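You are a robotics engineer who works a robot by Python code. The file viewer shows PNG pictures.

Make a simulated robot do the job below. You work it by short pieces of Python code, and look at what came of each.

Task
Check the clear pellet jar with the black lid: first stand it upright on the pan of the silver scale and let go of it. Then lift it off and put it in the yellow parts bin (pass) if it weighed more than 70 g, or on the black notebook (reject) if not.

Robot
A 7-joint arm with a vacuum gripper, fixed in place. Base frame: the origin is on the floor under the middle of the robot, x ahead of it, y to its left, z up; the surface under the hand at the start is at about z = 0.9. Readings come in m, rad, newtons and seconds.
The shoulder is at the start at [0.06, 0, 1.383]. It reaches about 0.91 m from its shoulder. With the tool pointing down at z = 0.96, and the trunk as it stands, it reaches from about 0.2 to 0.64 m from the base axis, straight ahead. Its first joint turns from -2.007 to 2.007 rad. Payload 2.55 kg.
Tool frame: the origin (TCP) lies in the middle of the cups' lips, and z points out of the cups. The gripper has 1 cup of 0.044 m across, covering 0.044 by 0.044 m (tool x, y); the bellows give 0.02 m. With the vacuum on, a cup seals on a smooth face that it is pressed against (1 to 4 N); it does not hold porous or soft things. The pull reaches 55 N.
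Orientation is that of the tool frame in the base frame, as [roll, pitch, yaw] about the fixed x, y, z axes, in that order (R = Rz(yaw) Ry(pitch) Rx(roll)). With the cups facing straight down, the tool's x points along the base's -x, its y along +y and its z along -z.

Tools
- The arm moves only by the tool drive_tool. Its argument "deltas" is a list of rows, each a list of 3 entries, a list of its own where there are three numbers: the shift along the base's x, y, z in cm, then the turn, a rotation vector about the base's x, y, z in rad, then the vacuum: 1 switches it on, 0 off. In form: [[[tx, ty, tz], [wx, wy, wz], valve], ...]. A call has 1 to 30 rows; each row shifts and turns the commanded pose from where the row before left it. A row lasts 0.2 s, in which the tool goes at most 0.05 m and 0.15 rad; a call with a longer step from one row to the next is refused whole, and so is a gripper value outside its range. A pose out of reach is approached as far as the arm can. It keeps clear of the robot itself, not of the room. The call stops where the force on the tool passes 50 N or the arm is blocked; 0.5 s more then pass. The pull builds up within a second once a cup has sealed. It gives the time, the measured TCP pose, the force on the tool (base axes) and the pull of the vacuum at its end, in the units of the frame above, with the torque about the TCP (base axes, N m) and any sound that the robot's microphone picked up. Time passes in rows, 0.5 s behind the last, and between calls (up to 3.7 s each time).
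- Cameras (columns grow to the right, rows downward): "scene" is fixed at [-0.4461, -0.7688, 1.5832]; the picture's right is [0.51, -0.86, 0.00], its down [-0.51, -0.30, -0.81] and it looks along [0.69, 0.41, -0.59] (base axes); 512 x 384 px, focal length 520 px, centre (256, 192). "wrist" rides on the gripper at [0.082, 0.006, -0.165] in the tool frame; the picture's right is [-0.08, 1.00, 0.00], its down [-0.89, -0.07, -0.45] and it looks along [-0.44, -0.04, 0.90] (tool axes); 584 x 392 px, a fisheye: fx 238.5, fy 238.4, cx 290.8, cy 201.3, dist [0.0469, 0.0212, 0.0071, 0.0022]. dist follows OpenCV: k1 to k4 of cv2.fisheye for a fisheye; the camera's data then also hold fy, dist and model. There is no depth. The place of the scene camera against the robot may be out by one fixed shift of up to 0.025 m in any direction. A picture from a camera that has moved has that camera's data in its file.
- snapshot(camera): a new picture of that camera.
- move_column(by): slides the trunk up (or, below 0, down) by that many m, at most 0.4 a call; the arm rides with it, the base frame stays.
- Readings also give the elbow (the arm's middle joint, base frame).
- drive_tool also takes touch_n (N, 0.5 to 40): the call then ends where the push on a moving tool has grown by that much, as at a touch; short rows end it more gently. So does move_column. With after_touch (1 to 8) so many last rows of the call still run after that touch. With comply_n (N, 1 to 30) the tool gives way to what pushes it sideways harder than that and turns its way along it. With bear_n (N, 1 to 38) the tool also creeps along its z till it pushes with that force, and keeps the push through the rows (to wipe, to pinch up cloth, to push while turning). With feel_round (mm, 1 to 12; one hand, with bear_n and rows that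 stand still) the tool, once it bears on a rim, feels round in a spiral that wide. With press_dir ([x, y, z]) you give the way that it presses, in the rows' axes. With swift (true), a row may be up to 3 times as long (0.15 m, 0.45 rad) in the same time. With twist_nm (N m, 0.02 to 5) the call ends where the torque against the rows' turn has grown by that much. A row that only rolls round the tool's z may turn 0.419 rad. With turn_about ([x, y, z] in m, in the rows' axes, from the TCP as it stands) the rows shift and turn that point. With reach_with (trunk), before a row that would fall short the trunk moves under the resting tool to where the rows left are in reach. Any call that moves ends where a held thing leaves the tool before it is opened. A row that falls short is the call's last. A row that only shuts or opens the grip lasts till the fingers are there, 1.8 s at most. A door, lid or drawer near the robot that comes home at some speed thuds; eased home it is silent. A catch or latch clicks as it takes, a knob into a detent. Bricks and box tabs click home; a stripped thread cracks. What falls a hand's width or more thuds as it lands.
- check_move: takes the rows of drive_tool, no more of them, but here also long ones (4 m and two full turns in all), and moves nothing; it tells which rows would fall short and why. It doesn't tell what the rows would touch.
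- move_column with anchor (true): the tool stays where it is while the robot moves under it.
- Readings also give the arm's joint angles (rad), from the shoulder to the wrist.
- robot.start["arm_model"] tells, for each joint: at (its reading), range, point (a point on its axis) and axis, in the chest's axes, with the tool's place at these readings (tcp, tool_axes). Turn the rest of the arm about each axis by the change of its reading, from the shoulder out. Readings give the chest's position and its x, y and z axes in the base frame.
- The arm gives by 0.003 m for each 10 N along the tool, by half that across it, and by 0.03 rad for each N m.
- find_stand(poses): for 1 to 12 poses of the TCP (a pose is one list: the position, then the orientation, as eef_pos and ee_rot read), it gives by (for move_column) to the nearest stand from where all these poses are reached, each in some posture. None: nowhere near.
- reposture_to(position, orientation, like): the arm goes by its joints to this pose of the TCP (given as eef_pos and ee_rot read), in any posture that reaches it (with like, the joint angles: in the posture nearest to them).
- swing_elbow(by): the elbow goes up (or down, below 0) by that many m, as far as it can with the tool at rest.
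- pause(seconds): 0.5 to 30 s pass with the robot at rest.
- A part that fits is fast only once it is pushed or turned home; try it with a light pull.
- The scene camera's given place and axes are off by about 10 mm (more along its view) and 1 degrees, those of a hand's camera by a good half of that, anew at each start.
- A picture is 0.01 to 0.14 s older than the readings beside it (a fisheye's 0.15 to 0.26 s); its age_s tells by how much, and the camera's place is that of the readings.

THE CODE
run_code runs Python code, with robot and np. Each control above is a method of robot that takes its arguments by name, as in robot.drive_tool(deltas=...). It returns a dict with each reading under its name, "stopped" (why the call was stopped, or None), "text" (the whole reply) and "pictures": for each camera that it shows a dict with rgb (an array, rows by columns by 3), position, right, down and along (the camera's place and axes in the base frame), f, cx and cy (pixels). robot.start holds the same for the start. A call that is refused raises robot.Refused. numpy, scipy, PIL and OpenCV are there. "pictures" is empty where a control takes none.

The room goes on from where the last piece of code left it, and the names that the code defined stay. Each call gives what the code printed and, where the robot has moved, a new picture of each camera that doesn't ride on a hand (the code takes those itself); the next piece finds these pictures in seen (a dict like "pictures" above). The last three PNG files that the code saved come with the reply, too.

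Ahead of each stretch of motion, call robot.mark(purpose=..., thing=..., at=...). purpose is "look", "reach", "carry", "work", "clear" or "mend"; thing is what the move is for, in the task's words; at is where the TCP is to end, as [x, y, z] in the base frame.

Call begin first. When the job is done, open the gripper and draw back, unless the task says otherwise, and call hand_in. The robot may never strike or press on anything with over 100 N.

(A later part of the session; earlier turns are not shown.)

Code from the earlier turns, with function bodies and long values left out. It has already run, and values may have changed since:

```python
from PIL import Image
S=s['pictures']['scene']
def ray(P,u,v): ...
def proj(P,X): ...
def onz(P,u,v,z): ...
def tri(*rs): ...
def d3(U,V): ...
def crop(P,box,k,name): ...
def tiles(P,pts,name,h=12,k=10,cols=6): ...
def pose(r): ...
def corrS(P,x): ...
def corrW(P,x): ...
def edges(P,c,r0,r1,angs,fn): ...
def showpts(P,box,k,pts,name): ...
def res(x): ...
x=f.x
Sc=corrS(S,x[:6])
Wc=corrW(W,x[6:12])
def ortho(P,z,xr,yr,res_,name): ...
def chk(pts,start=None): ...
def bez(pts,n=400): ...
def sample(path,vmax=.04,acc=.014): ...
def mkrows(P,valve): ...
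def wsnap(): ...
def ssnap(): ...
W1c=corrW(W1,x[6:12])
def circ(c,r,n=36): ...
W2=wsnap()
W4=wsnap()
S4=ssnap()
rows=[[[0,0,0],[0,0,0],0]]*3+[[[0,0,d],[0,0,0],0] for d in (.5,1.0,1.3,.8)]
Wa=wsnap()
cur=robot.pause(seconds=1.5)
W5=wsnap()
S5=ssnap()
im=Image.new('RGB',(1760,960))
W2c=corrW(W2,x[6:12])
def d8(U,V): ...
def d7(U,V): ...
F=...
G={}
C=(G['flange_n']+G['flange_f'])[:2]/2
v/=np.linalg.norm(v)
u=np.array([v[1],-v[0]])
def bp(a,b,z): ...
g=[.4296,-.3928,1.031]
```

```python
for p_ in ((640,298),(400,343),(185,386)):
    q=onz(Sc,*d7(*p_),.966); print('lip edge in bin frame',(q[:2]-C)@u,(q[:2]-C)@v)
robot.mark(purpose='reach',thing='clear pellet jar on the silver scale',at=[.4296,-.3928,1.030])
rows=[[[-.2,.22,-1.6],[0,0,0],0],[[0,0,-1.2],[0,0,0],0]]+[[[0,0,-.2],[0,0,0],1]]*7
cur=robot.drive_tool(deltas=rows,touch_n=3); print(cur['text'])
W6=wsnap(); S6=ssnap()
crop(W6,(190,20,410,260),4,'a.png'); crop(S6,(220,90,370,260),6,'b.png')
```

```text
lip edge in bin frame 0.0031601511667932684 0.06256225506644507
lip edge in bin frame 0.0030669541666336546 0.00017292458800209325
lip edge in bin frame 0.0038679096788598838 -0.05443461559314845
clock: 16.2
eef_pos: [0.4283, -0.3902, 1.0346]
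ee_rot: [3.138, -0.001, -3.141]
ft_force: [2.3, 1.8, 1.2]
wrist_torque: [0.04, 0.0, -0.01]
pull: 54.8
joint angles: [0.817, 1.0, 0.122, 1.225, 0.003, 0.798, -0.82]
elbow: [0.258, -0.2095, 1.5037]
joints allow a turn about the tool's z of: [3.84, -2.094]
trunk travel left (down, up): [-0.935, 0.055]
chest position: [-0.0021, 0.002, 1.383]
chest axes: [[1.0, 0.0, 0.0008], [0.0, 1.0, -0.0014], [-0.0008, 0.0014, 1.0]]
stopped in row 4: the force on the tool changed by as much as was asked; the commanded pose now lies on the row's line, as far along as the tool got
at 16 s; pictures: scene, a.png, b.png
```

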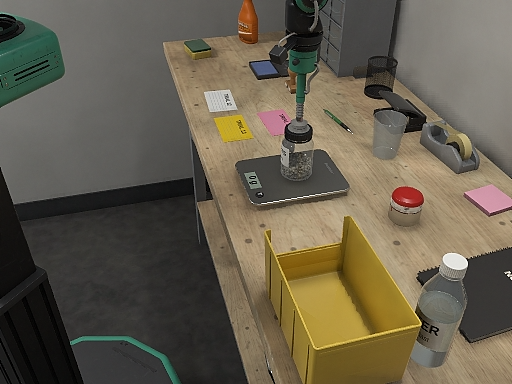

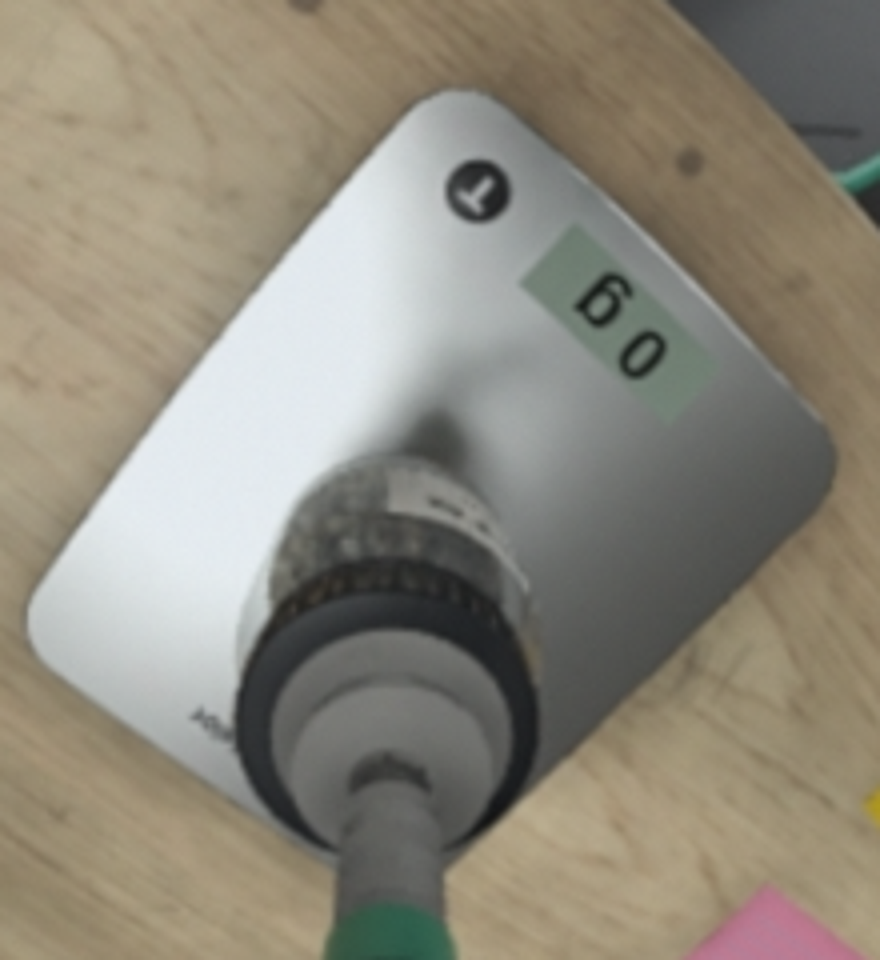

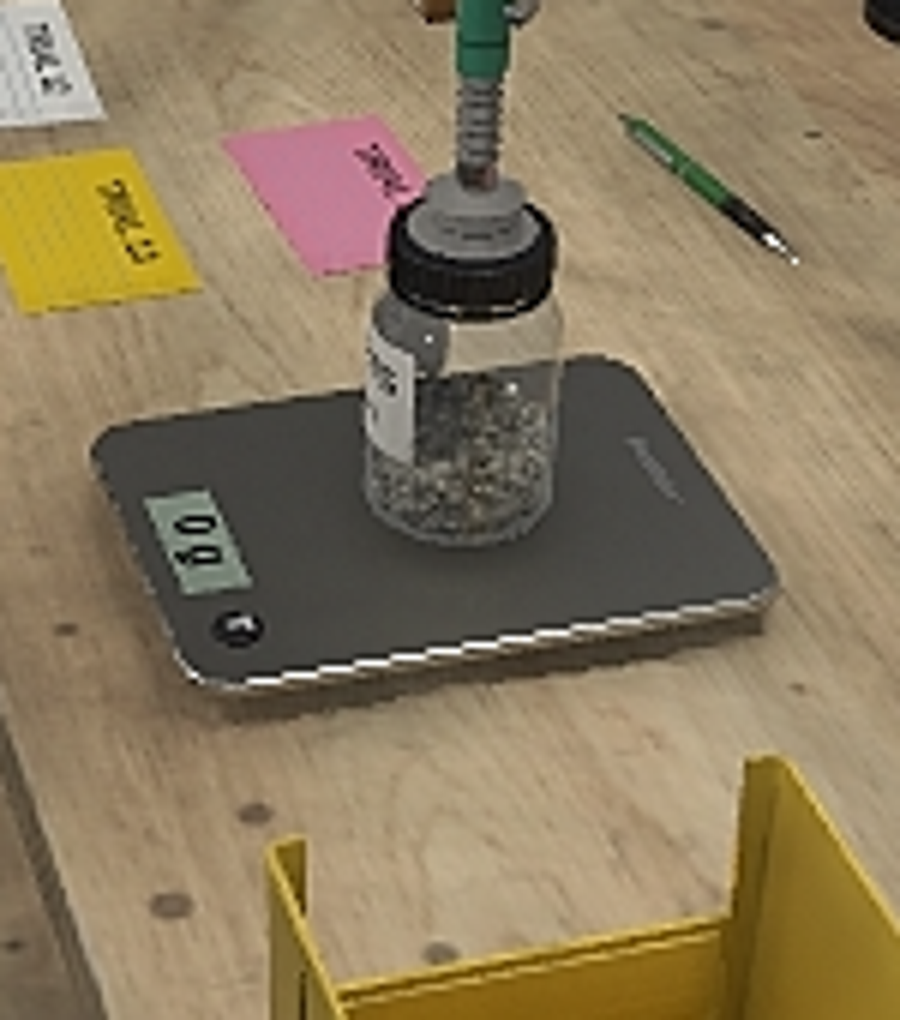

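```python
p=np.array(cur['eef_pos']); a,b=.062,-.009
path=np.vstack([bez([p,p+[0,0,.065],p+[-.04,0,.07],bp(-.14,b,1.105),bp(-.04,b,1.104)]),
                bez([bp(-.04,b,1.104),bp(.034,b,1.100)],50)[1:],
                bez([bp(.034,b,1.100),bp(a,b,1.099),bp(a,b,1.07)],80)[1:],
                bez([bp(a,b,1.07),bp(a,b,1.032)],40)[1:]])
# brisk in the open, slower through the bin's front
s=np.r_[0,np.cumsum(np.linalg.norm(np.diff(path,axis=0),axis=1))]; L=s[-1]; q=[0]
while q[-1]<L-1e-4:
    rem=L-q[-1]; st=min(.036,.008+.011*(len(q)-1),np.interp(rem,[0,.02,.10,.22],[.006,.014,.017,.036])); q.append(q[-1]+st)
q=np.array(q)*L/q[-1]
PP=np.stack([np.interp(q,s,path[:,k]) for k in range(3)],1); rows=mkrows(PP,1); print(len(rows))
for r_ in PP: print(np.round([(r_[:2]-C)@u,(r_[:2]-C)@v,r_[2],r_[2]-.114-.968],3))
print(robot.check_move(deltas=rows+[[[0,0,-2.2],[0,0,0],1]])['text'])
```

```text
20
[-0.28   0.077  1.035 -0.047]
[-0.28   0.077  1.042 -0.04 ]
[-0.278  0.075  1.061 -0.021]
[-0.263  0.064  1.084  0.002]
[-0.235  0.047  1.096  0.014]
[-0.203  0.032  1.101  0.019]
[-0.17   0.018  1.103  0.021]
[-0.137  0.007  1.104  0.022]
[-0.102 -0.002  1.104  0.022]
[-0.067 -0.008  1.104  0.022]
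[-0.037 -0.009  1.104  0.022]
[-0.012 -0.009  1.103  0.021]
[ 0.009 -0.009  1.101  0.019]
[ 0.026 -0.009  1.1    0.018]
[ 0.043 -0.009  1.099  0.017]
[ 0.056 -0.009  1.091  0.009]
[ 0.062 -0.009  1.077 -0.005]
[ 0.062 -0.009  1.063 -0.019]
[ 0.062 -0.009  1.049 -0.033]
[ 0.062 -0.009  1.038 -0.044]
[ 0.062 -0.009  1.032 -0.05 ]
every row is in reach
at 16 s; pictures: scene
```

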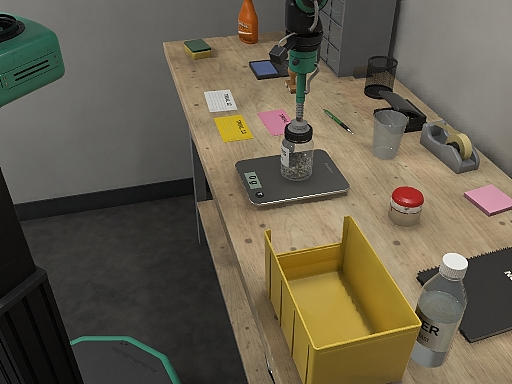

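```python
robot.mark(purpose='carry',thing='clear pellet jar into the yellow parts bin (pass)',at=[float(t) for t in bp(a,b,1.015)])
cur=robot.drive_tool(deltas=rows); print(cur['text'])
W7=wsnap(); S7=ssnap()
Image.fromarray(W7['rgb']).resize((1460,980),Image.LANCZOS).save('a.png'); crop(S7,(230,170,450,384),5,'b.png')
e=np.array(cur['eef_pos']); print((e[:2]-C)@u,(e[:2]-C)@v)
```

```text
clock: 21.7
eef_pos: [0.1251, -0.5725, 1.0341]
ee_rot: [-3.138, 0.003, -3.139]
ft_force: [2.8, 2.8, 1.6]
wrist_torque: [0.04, 0.01, 0.0]
pull: 54.7
joint angles: [1.457, 1.148, 0.077, 0.99, 0.002, 0.927, -1.461]
elbow: [0.0965, -0.3013, 1.4683]
joints allow a turn about the tool's z of: [4.363, -1.571]
trunk travel left (down, up): [-0.935, 0.055]
chest position: [-0.0017, 0.0024, 1.383]
chest axes: [[1.0, 0.0, 0.0006], [0.0, 1.0, -0.0018], [-0.0006, 0.0018, 1.0]]
0.06307228997344938 -0.007735574174852873
at 22 s; pictures: scene, a.png, b.png
```

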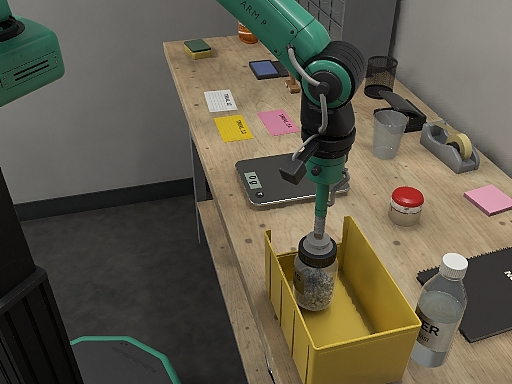

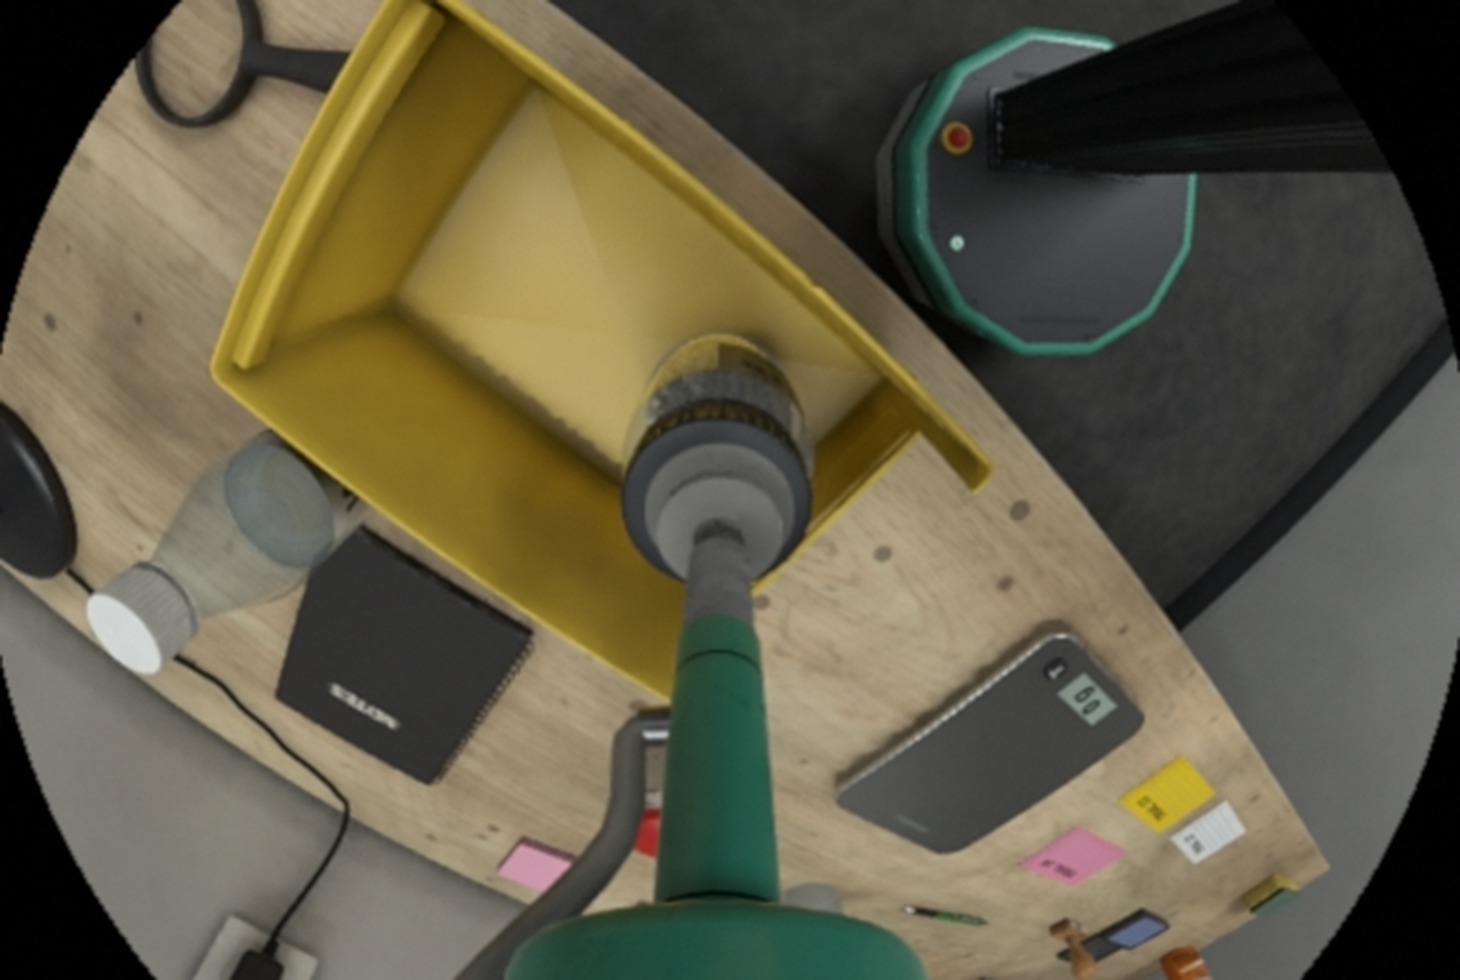

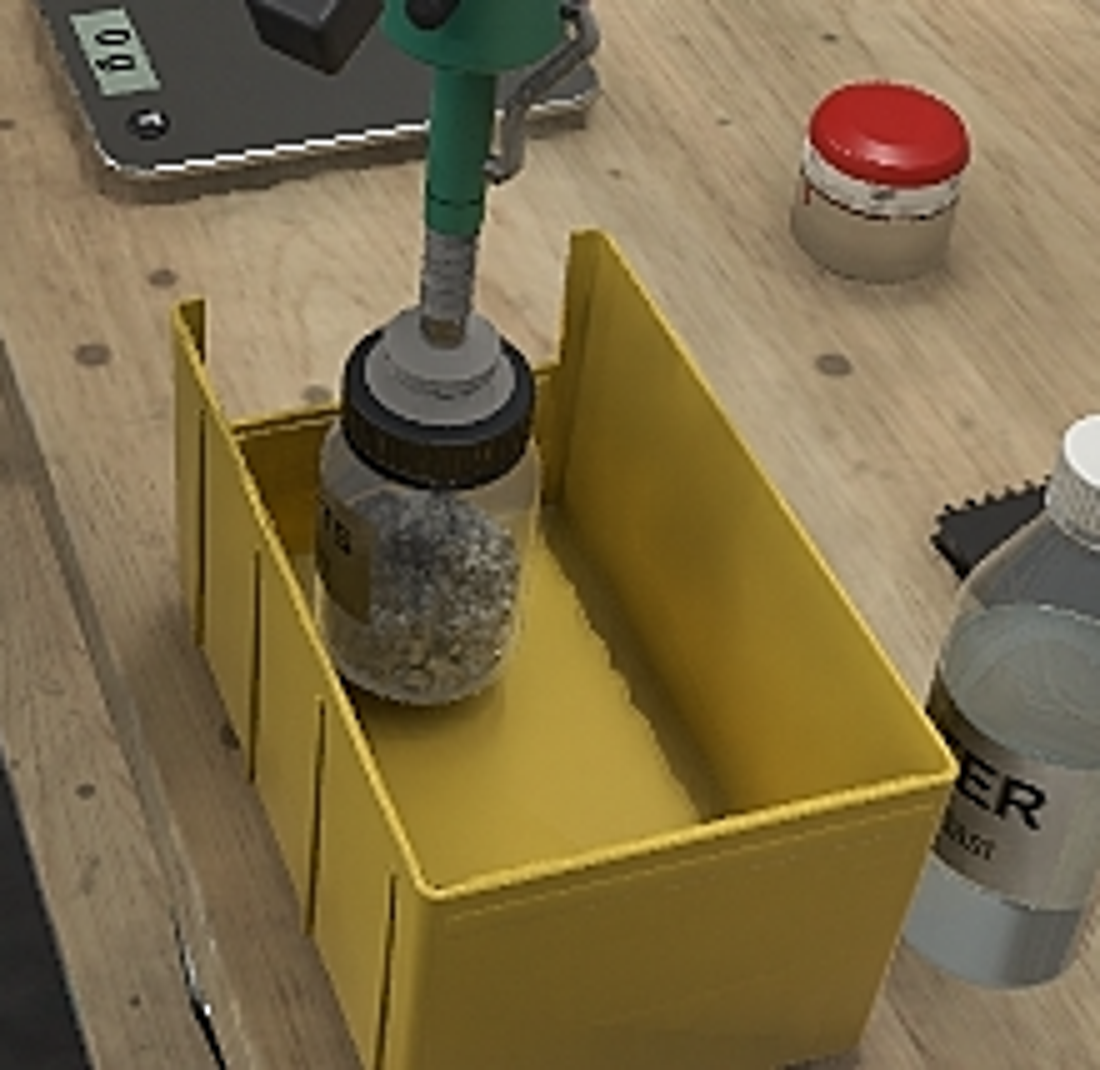

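```python
rows=[[[0,0,-.45],[0,0,0],1]]*3+[[[0,0,-.15],[0,0,0],1]]*11
cur=robot.drive_tool(deltas=rows,touch_n=2.5); print(cur['text'])
S8=ssnap(); crop(S8,(230,170,450,384),5,'b.png')
p=np.array(cur['eef_pos']); end=np.array([.17,-.47,1.16])
out=[[[0,0,0],[0,0,0],0]]*3+mkrows(sample(bez([p,p+[0,0,.05],p+[0,0,.09],end]),.035,.010),0)
print(robot.check_move(deltas=out)['text'])
```

```text
clock: 23.9
eef_pos: [0.1235, -0.5711, 1.0158]
ee_rot: [-3.138, 0.003, -3.139]
ft_force: [3.7, 2.9, 2.0]
wrist_torque: [0.0, 0.01, 0.02]
pull: 55.1
joint angles: [1.461, 1.187, 0.082, 0.967, 0.002, 0.906, -1.464]
elbow: [0.0958, -0.3039, 1.455]
joints allow a turn about the tool's z of: [4.363, -1.571]
trunk travel left (down, up): [-0.935, 0.055]
chest position: [-0.0018, 0.0025, 1.383]
chest axes: [[1.0, 0.0, 0.0006], [0.0, 1.0, -0.0019], [-0.0006, 0.0019, 1.0]]
stopped in row 8: the force on the tool changed by as much as was asked; the commanded pose now lies on the row's line, as far along as the tool got
every row is in reach
at 24 s; pictures: scene, b.png
```

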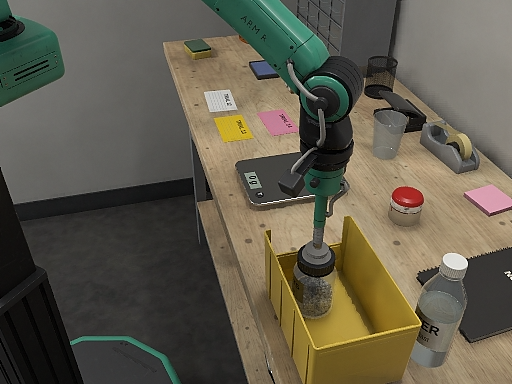

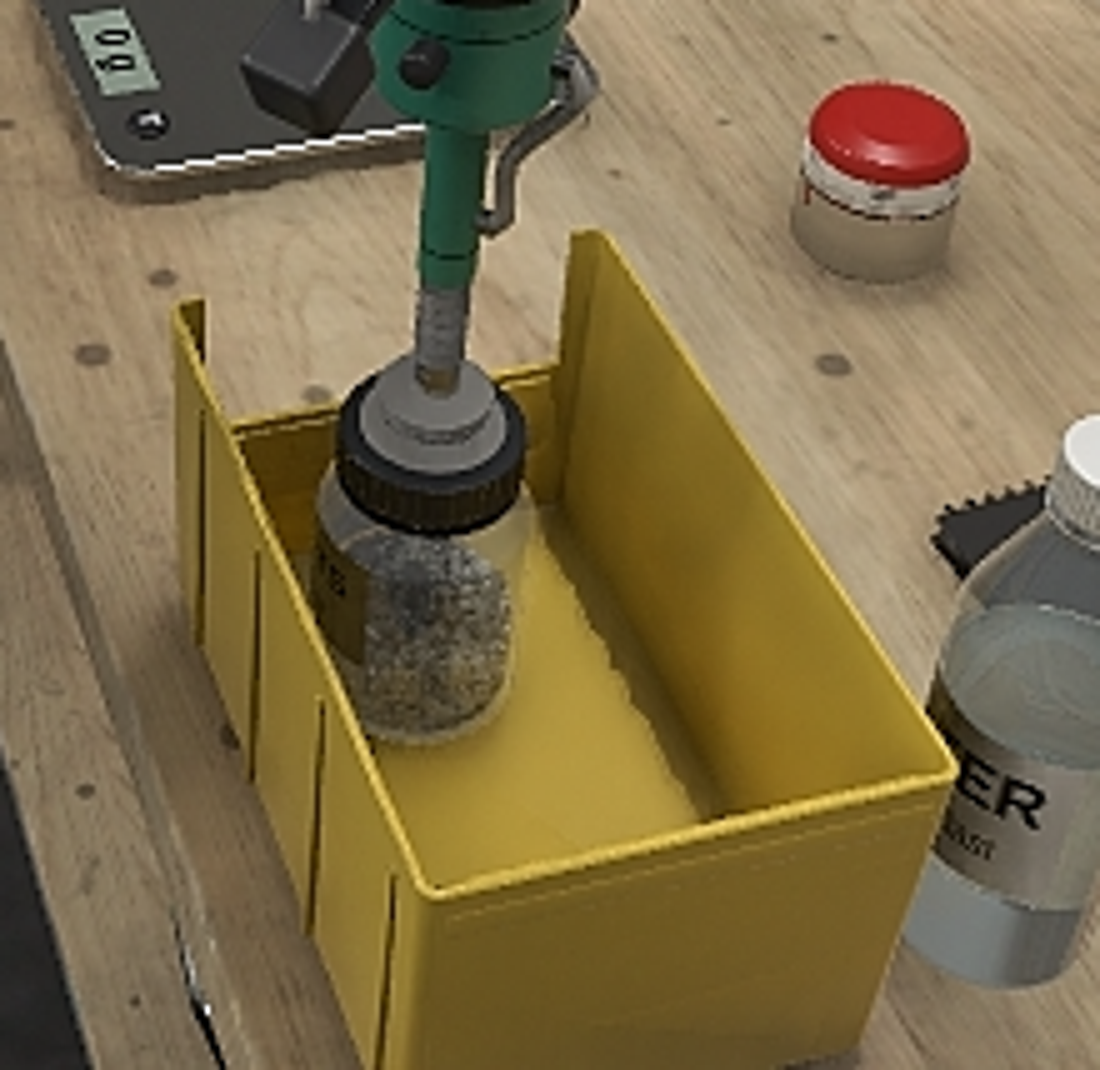

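```python
robot.mark(purpose='clear',thing='let go of the jar in the yellow parts bin',at=[float(t) for t in end])
cur=robot.drive_tool(deltas=out); print(cur['text'])
W9=wsnap(); S9=ssnap()
Image.fromarray(W9['rgb']).resize((1460,980),Image.LANCZOS).save('a.png'); Image.fromarray(S9['rgb']).resize((1536,1152),Image.LANCZOS).save('b.png')
Image.fromarray(np.clip(np.abs(S9['rgb'].astype(int)-S['rgb'])*3,0,255).astype('u1')).resize((1024,768)).save('c.png')
```

```text
clock: 27.0
eef_pos: [0.1716, -0.4728, 1.1588]
ee_rot: [-3.137, 0.003, -3.139]
ft_force: [-0.3, 0.8, 0.8]
wrist_torque: [0.02, 0.03, 0.01]
pull: 0.0
joint angles: [1.337, 0.569, 0.178, 1.517, 0.002, 0.874, -1.34]
elbow: [0.1115, -0.2115, 1.6092]
joints allow a turn about the tool's z of: [4.363, -1.571]
trunk travel left (down, up): [-0.935, 0.055]
chest position: [-0.0002, -0.0005, 1.3823]
chest axes: [[1.0, 0.0, 0.0002], [0.0, 1.0, 0.0008], [-0.0002, -0.0008, 1.0]]
at 27 s; pictures: scene, a.png, b.png, c.png
```

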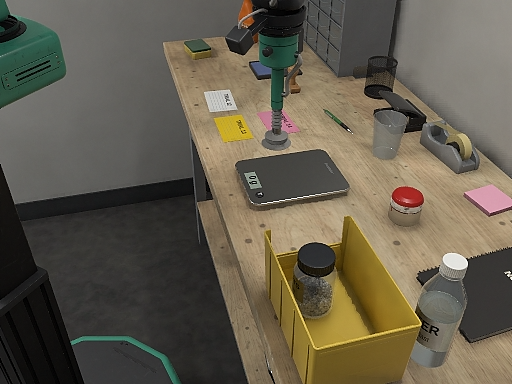

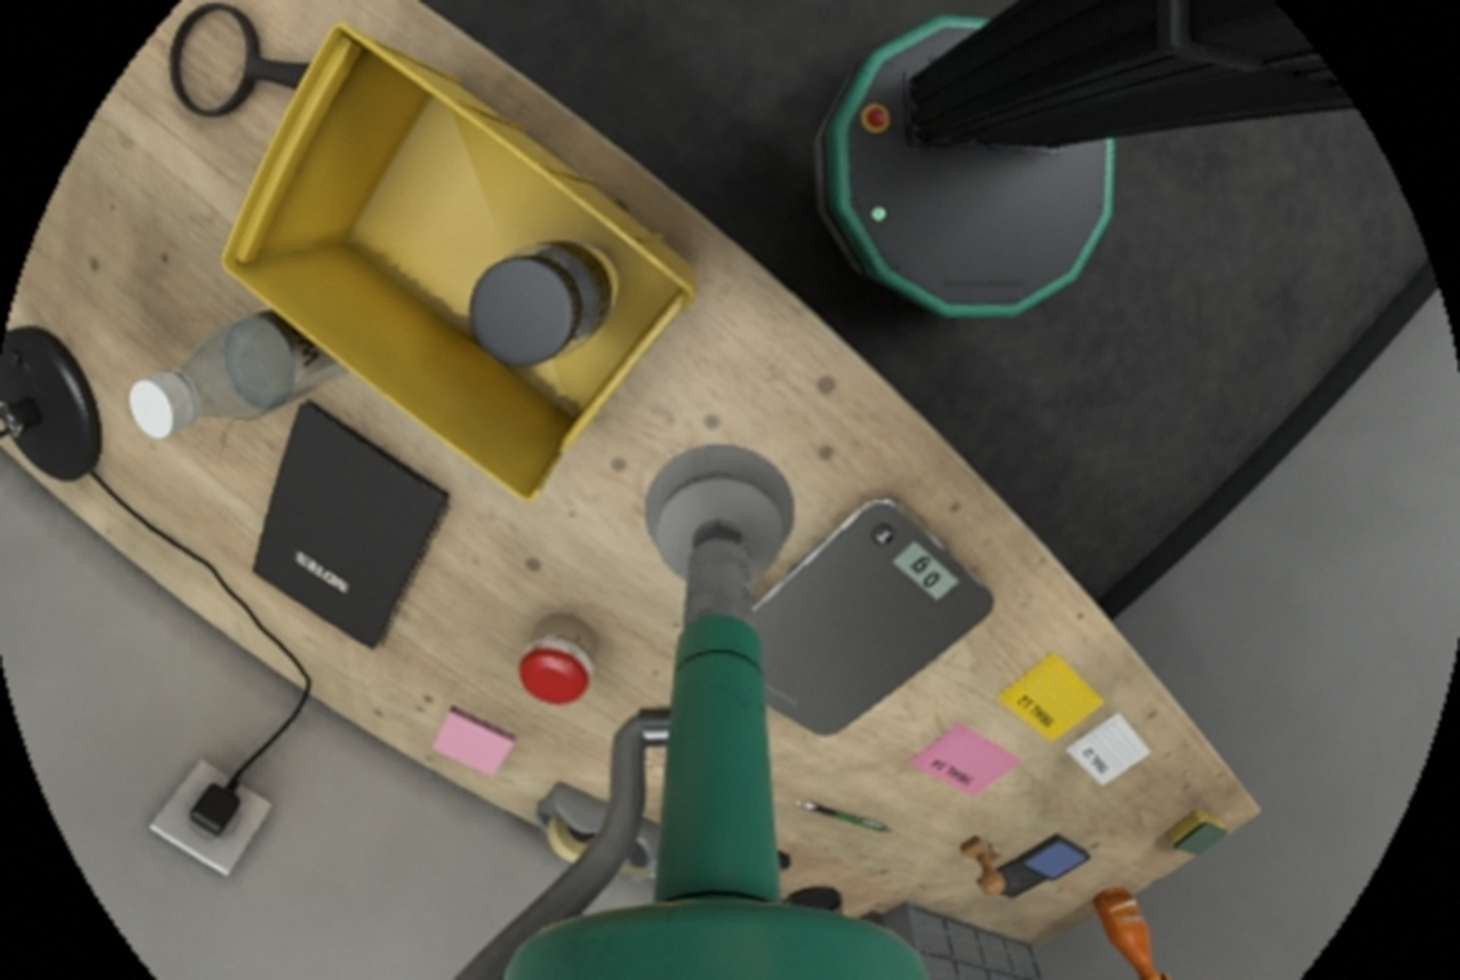

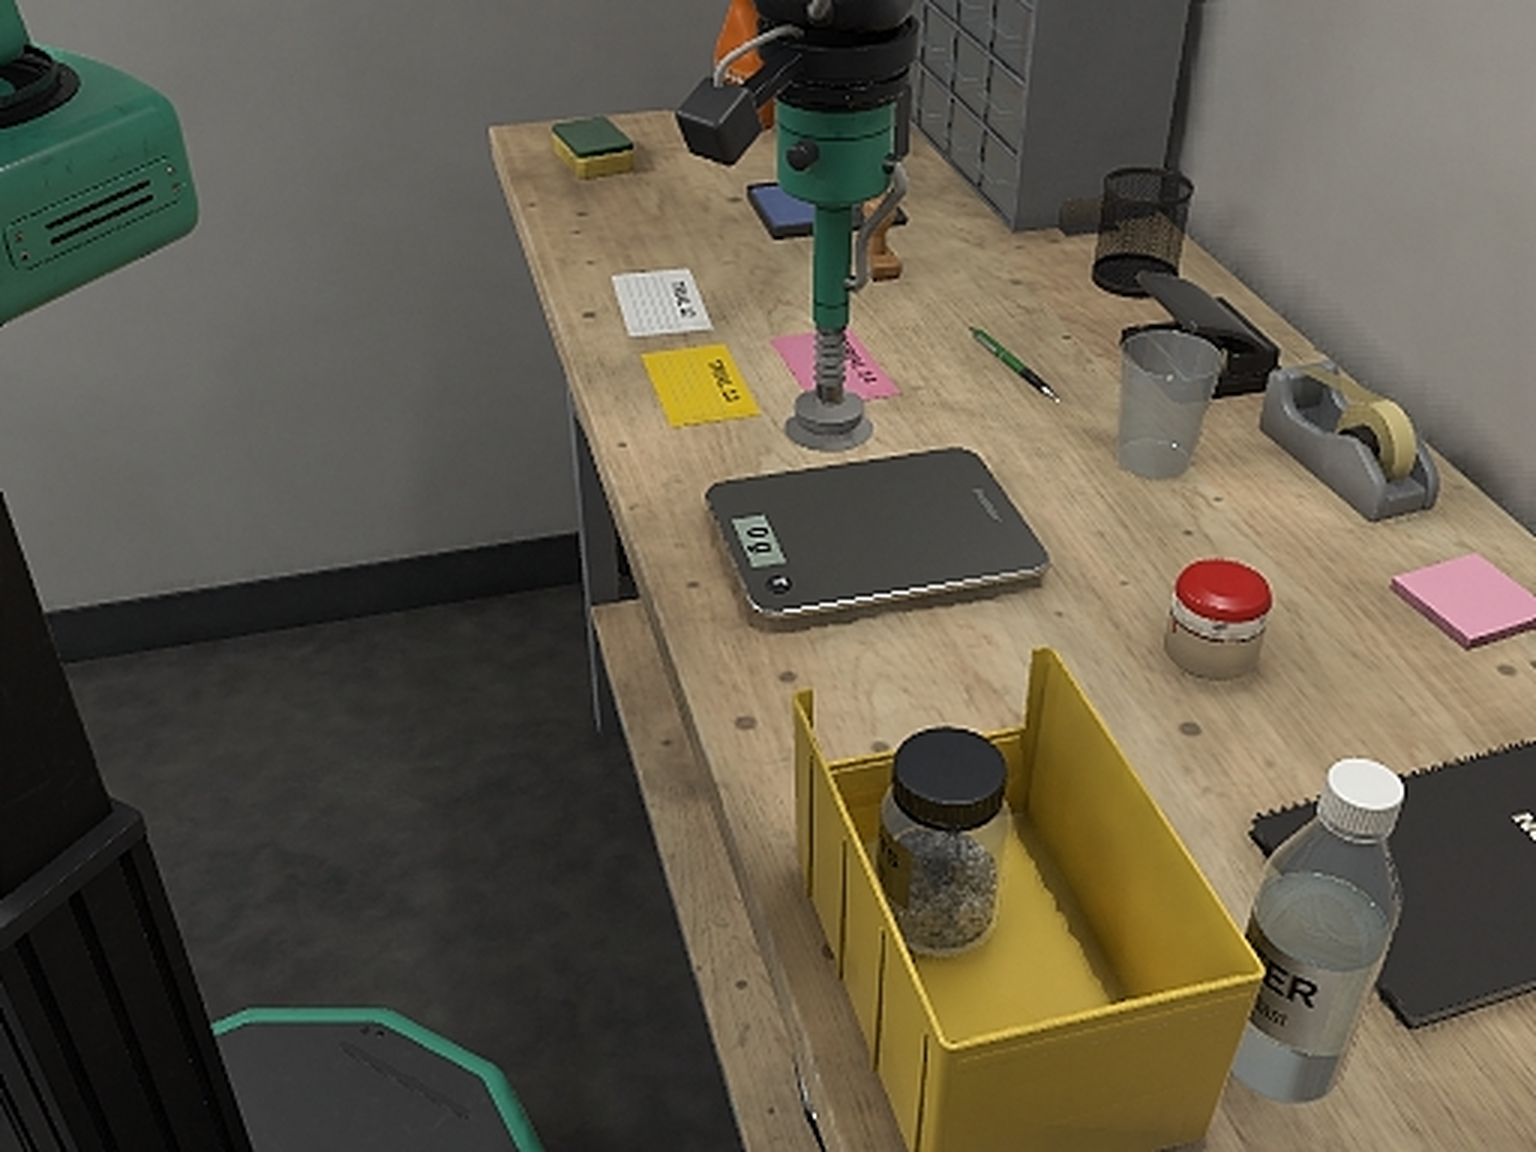

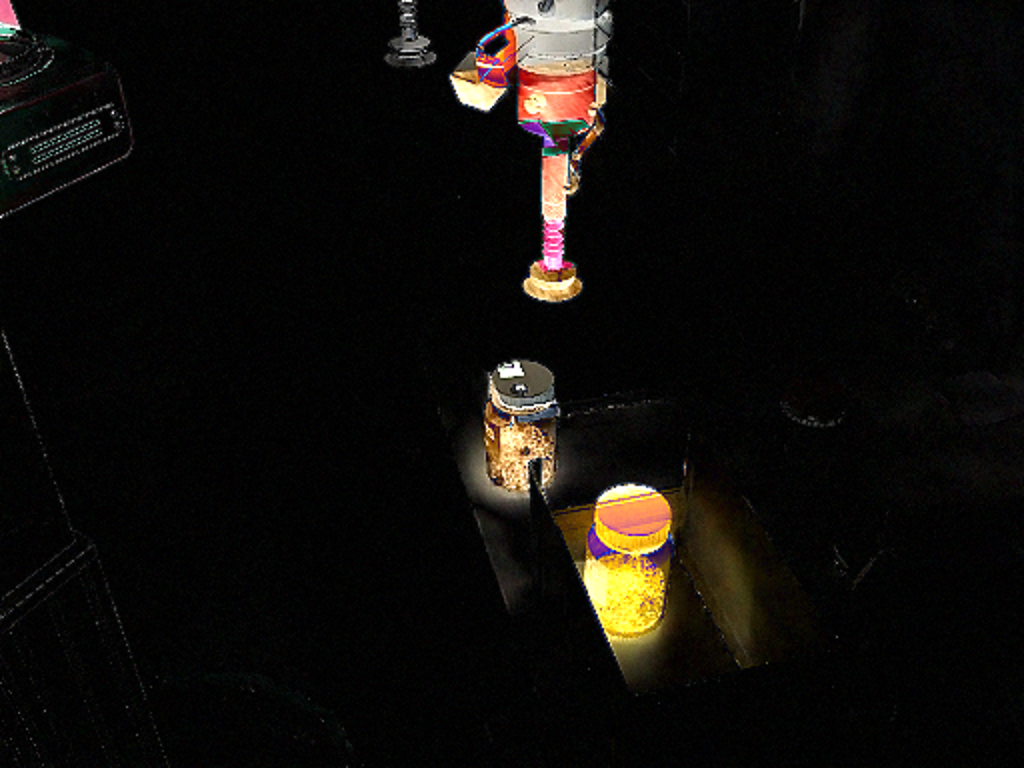

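Request:
hand_in()

```text
Handed in.
```

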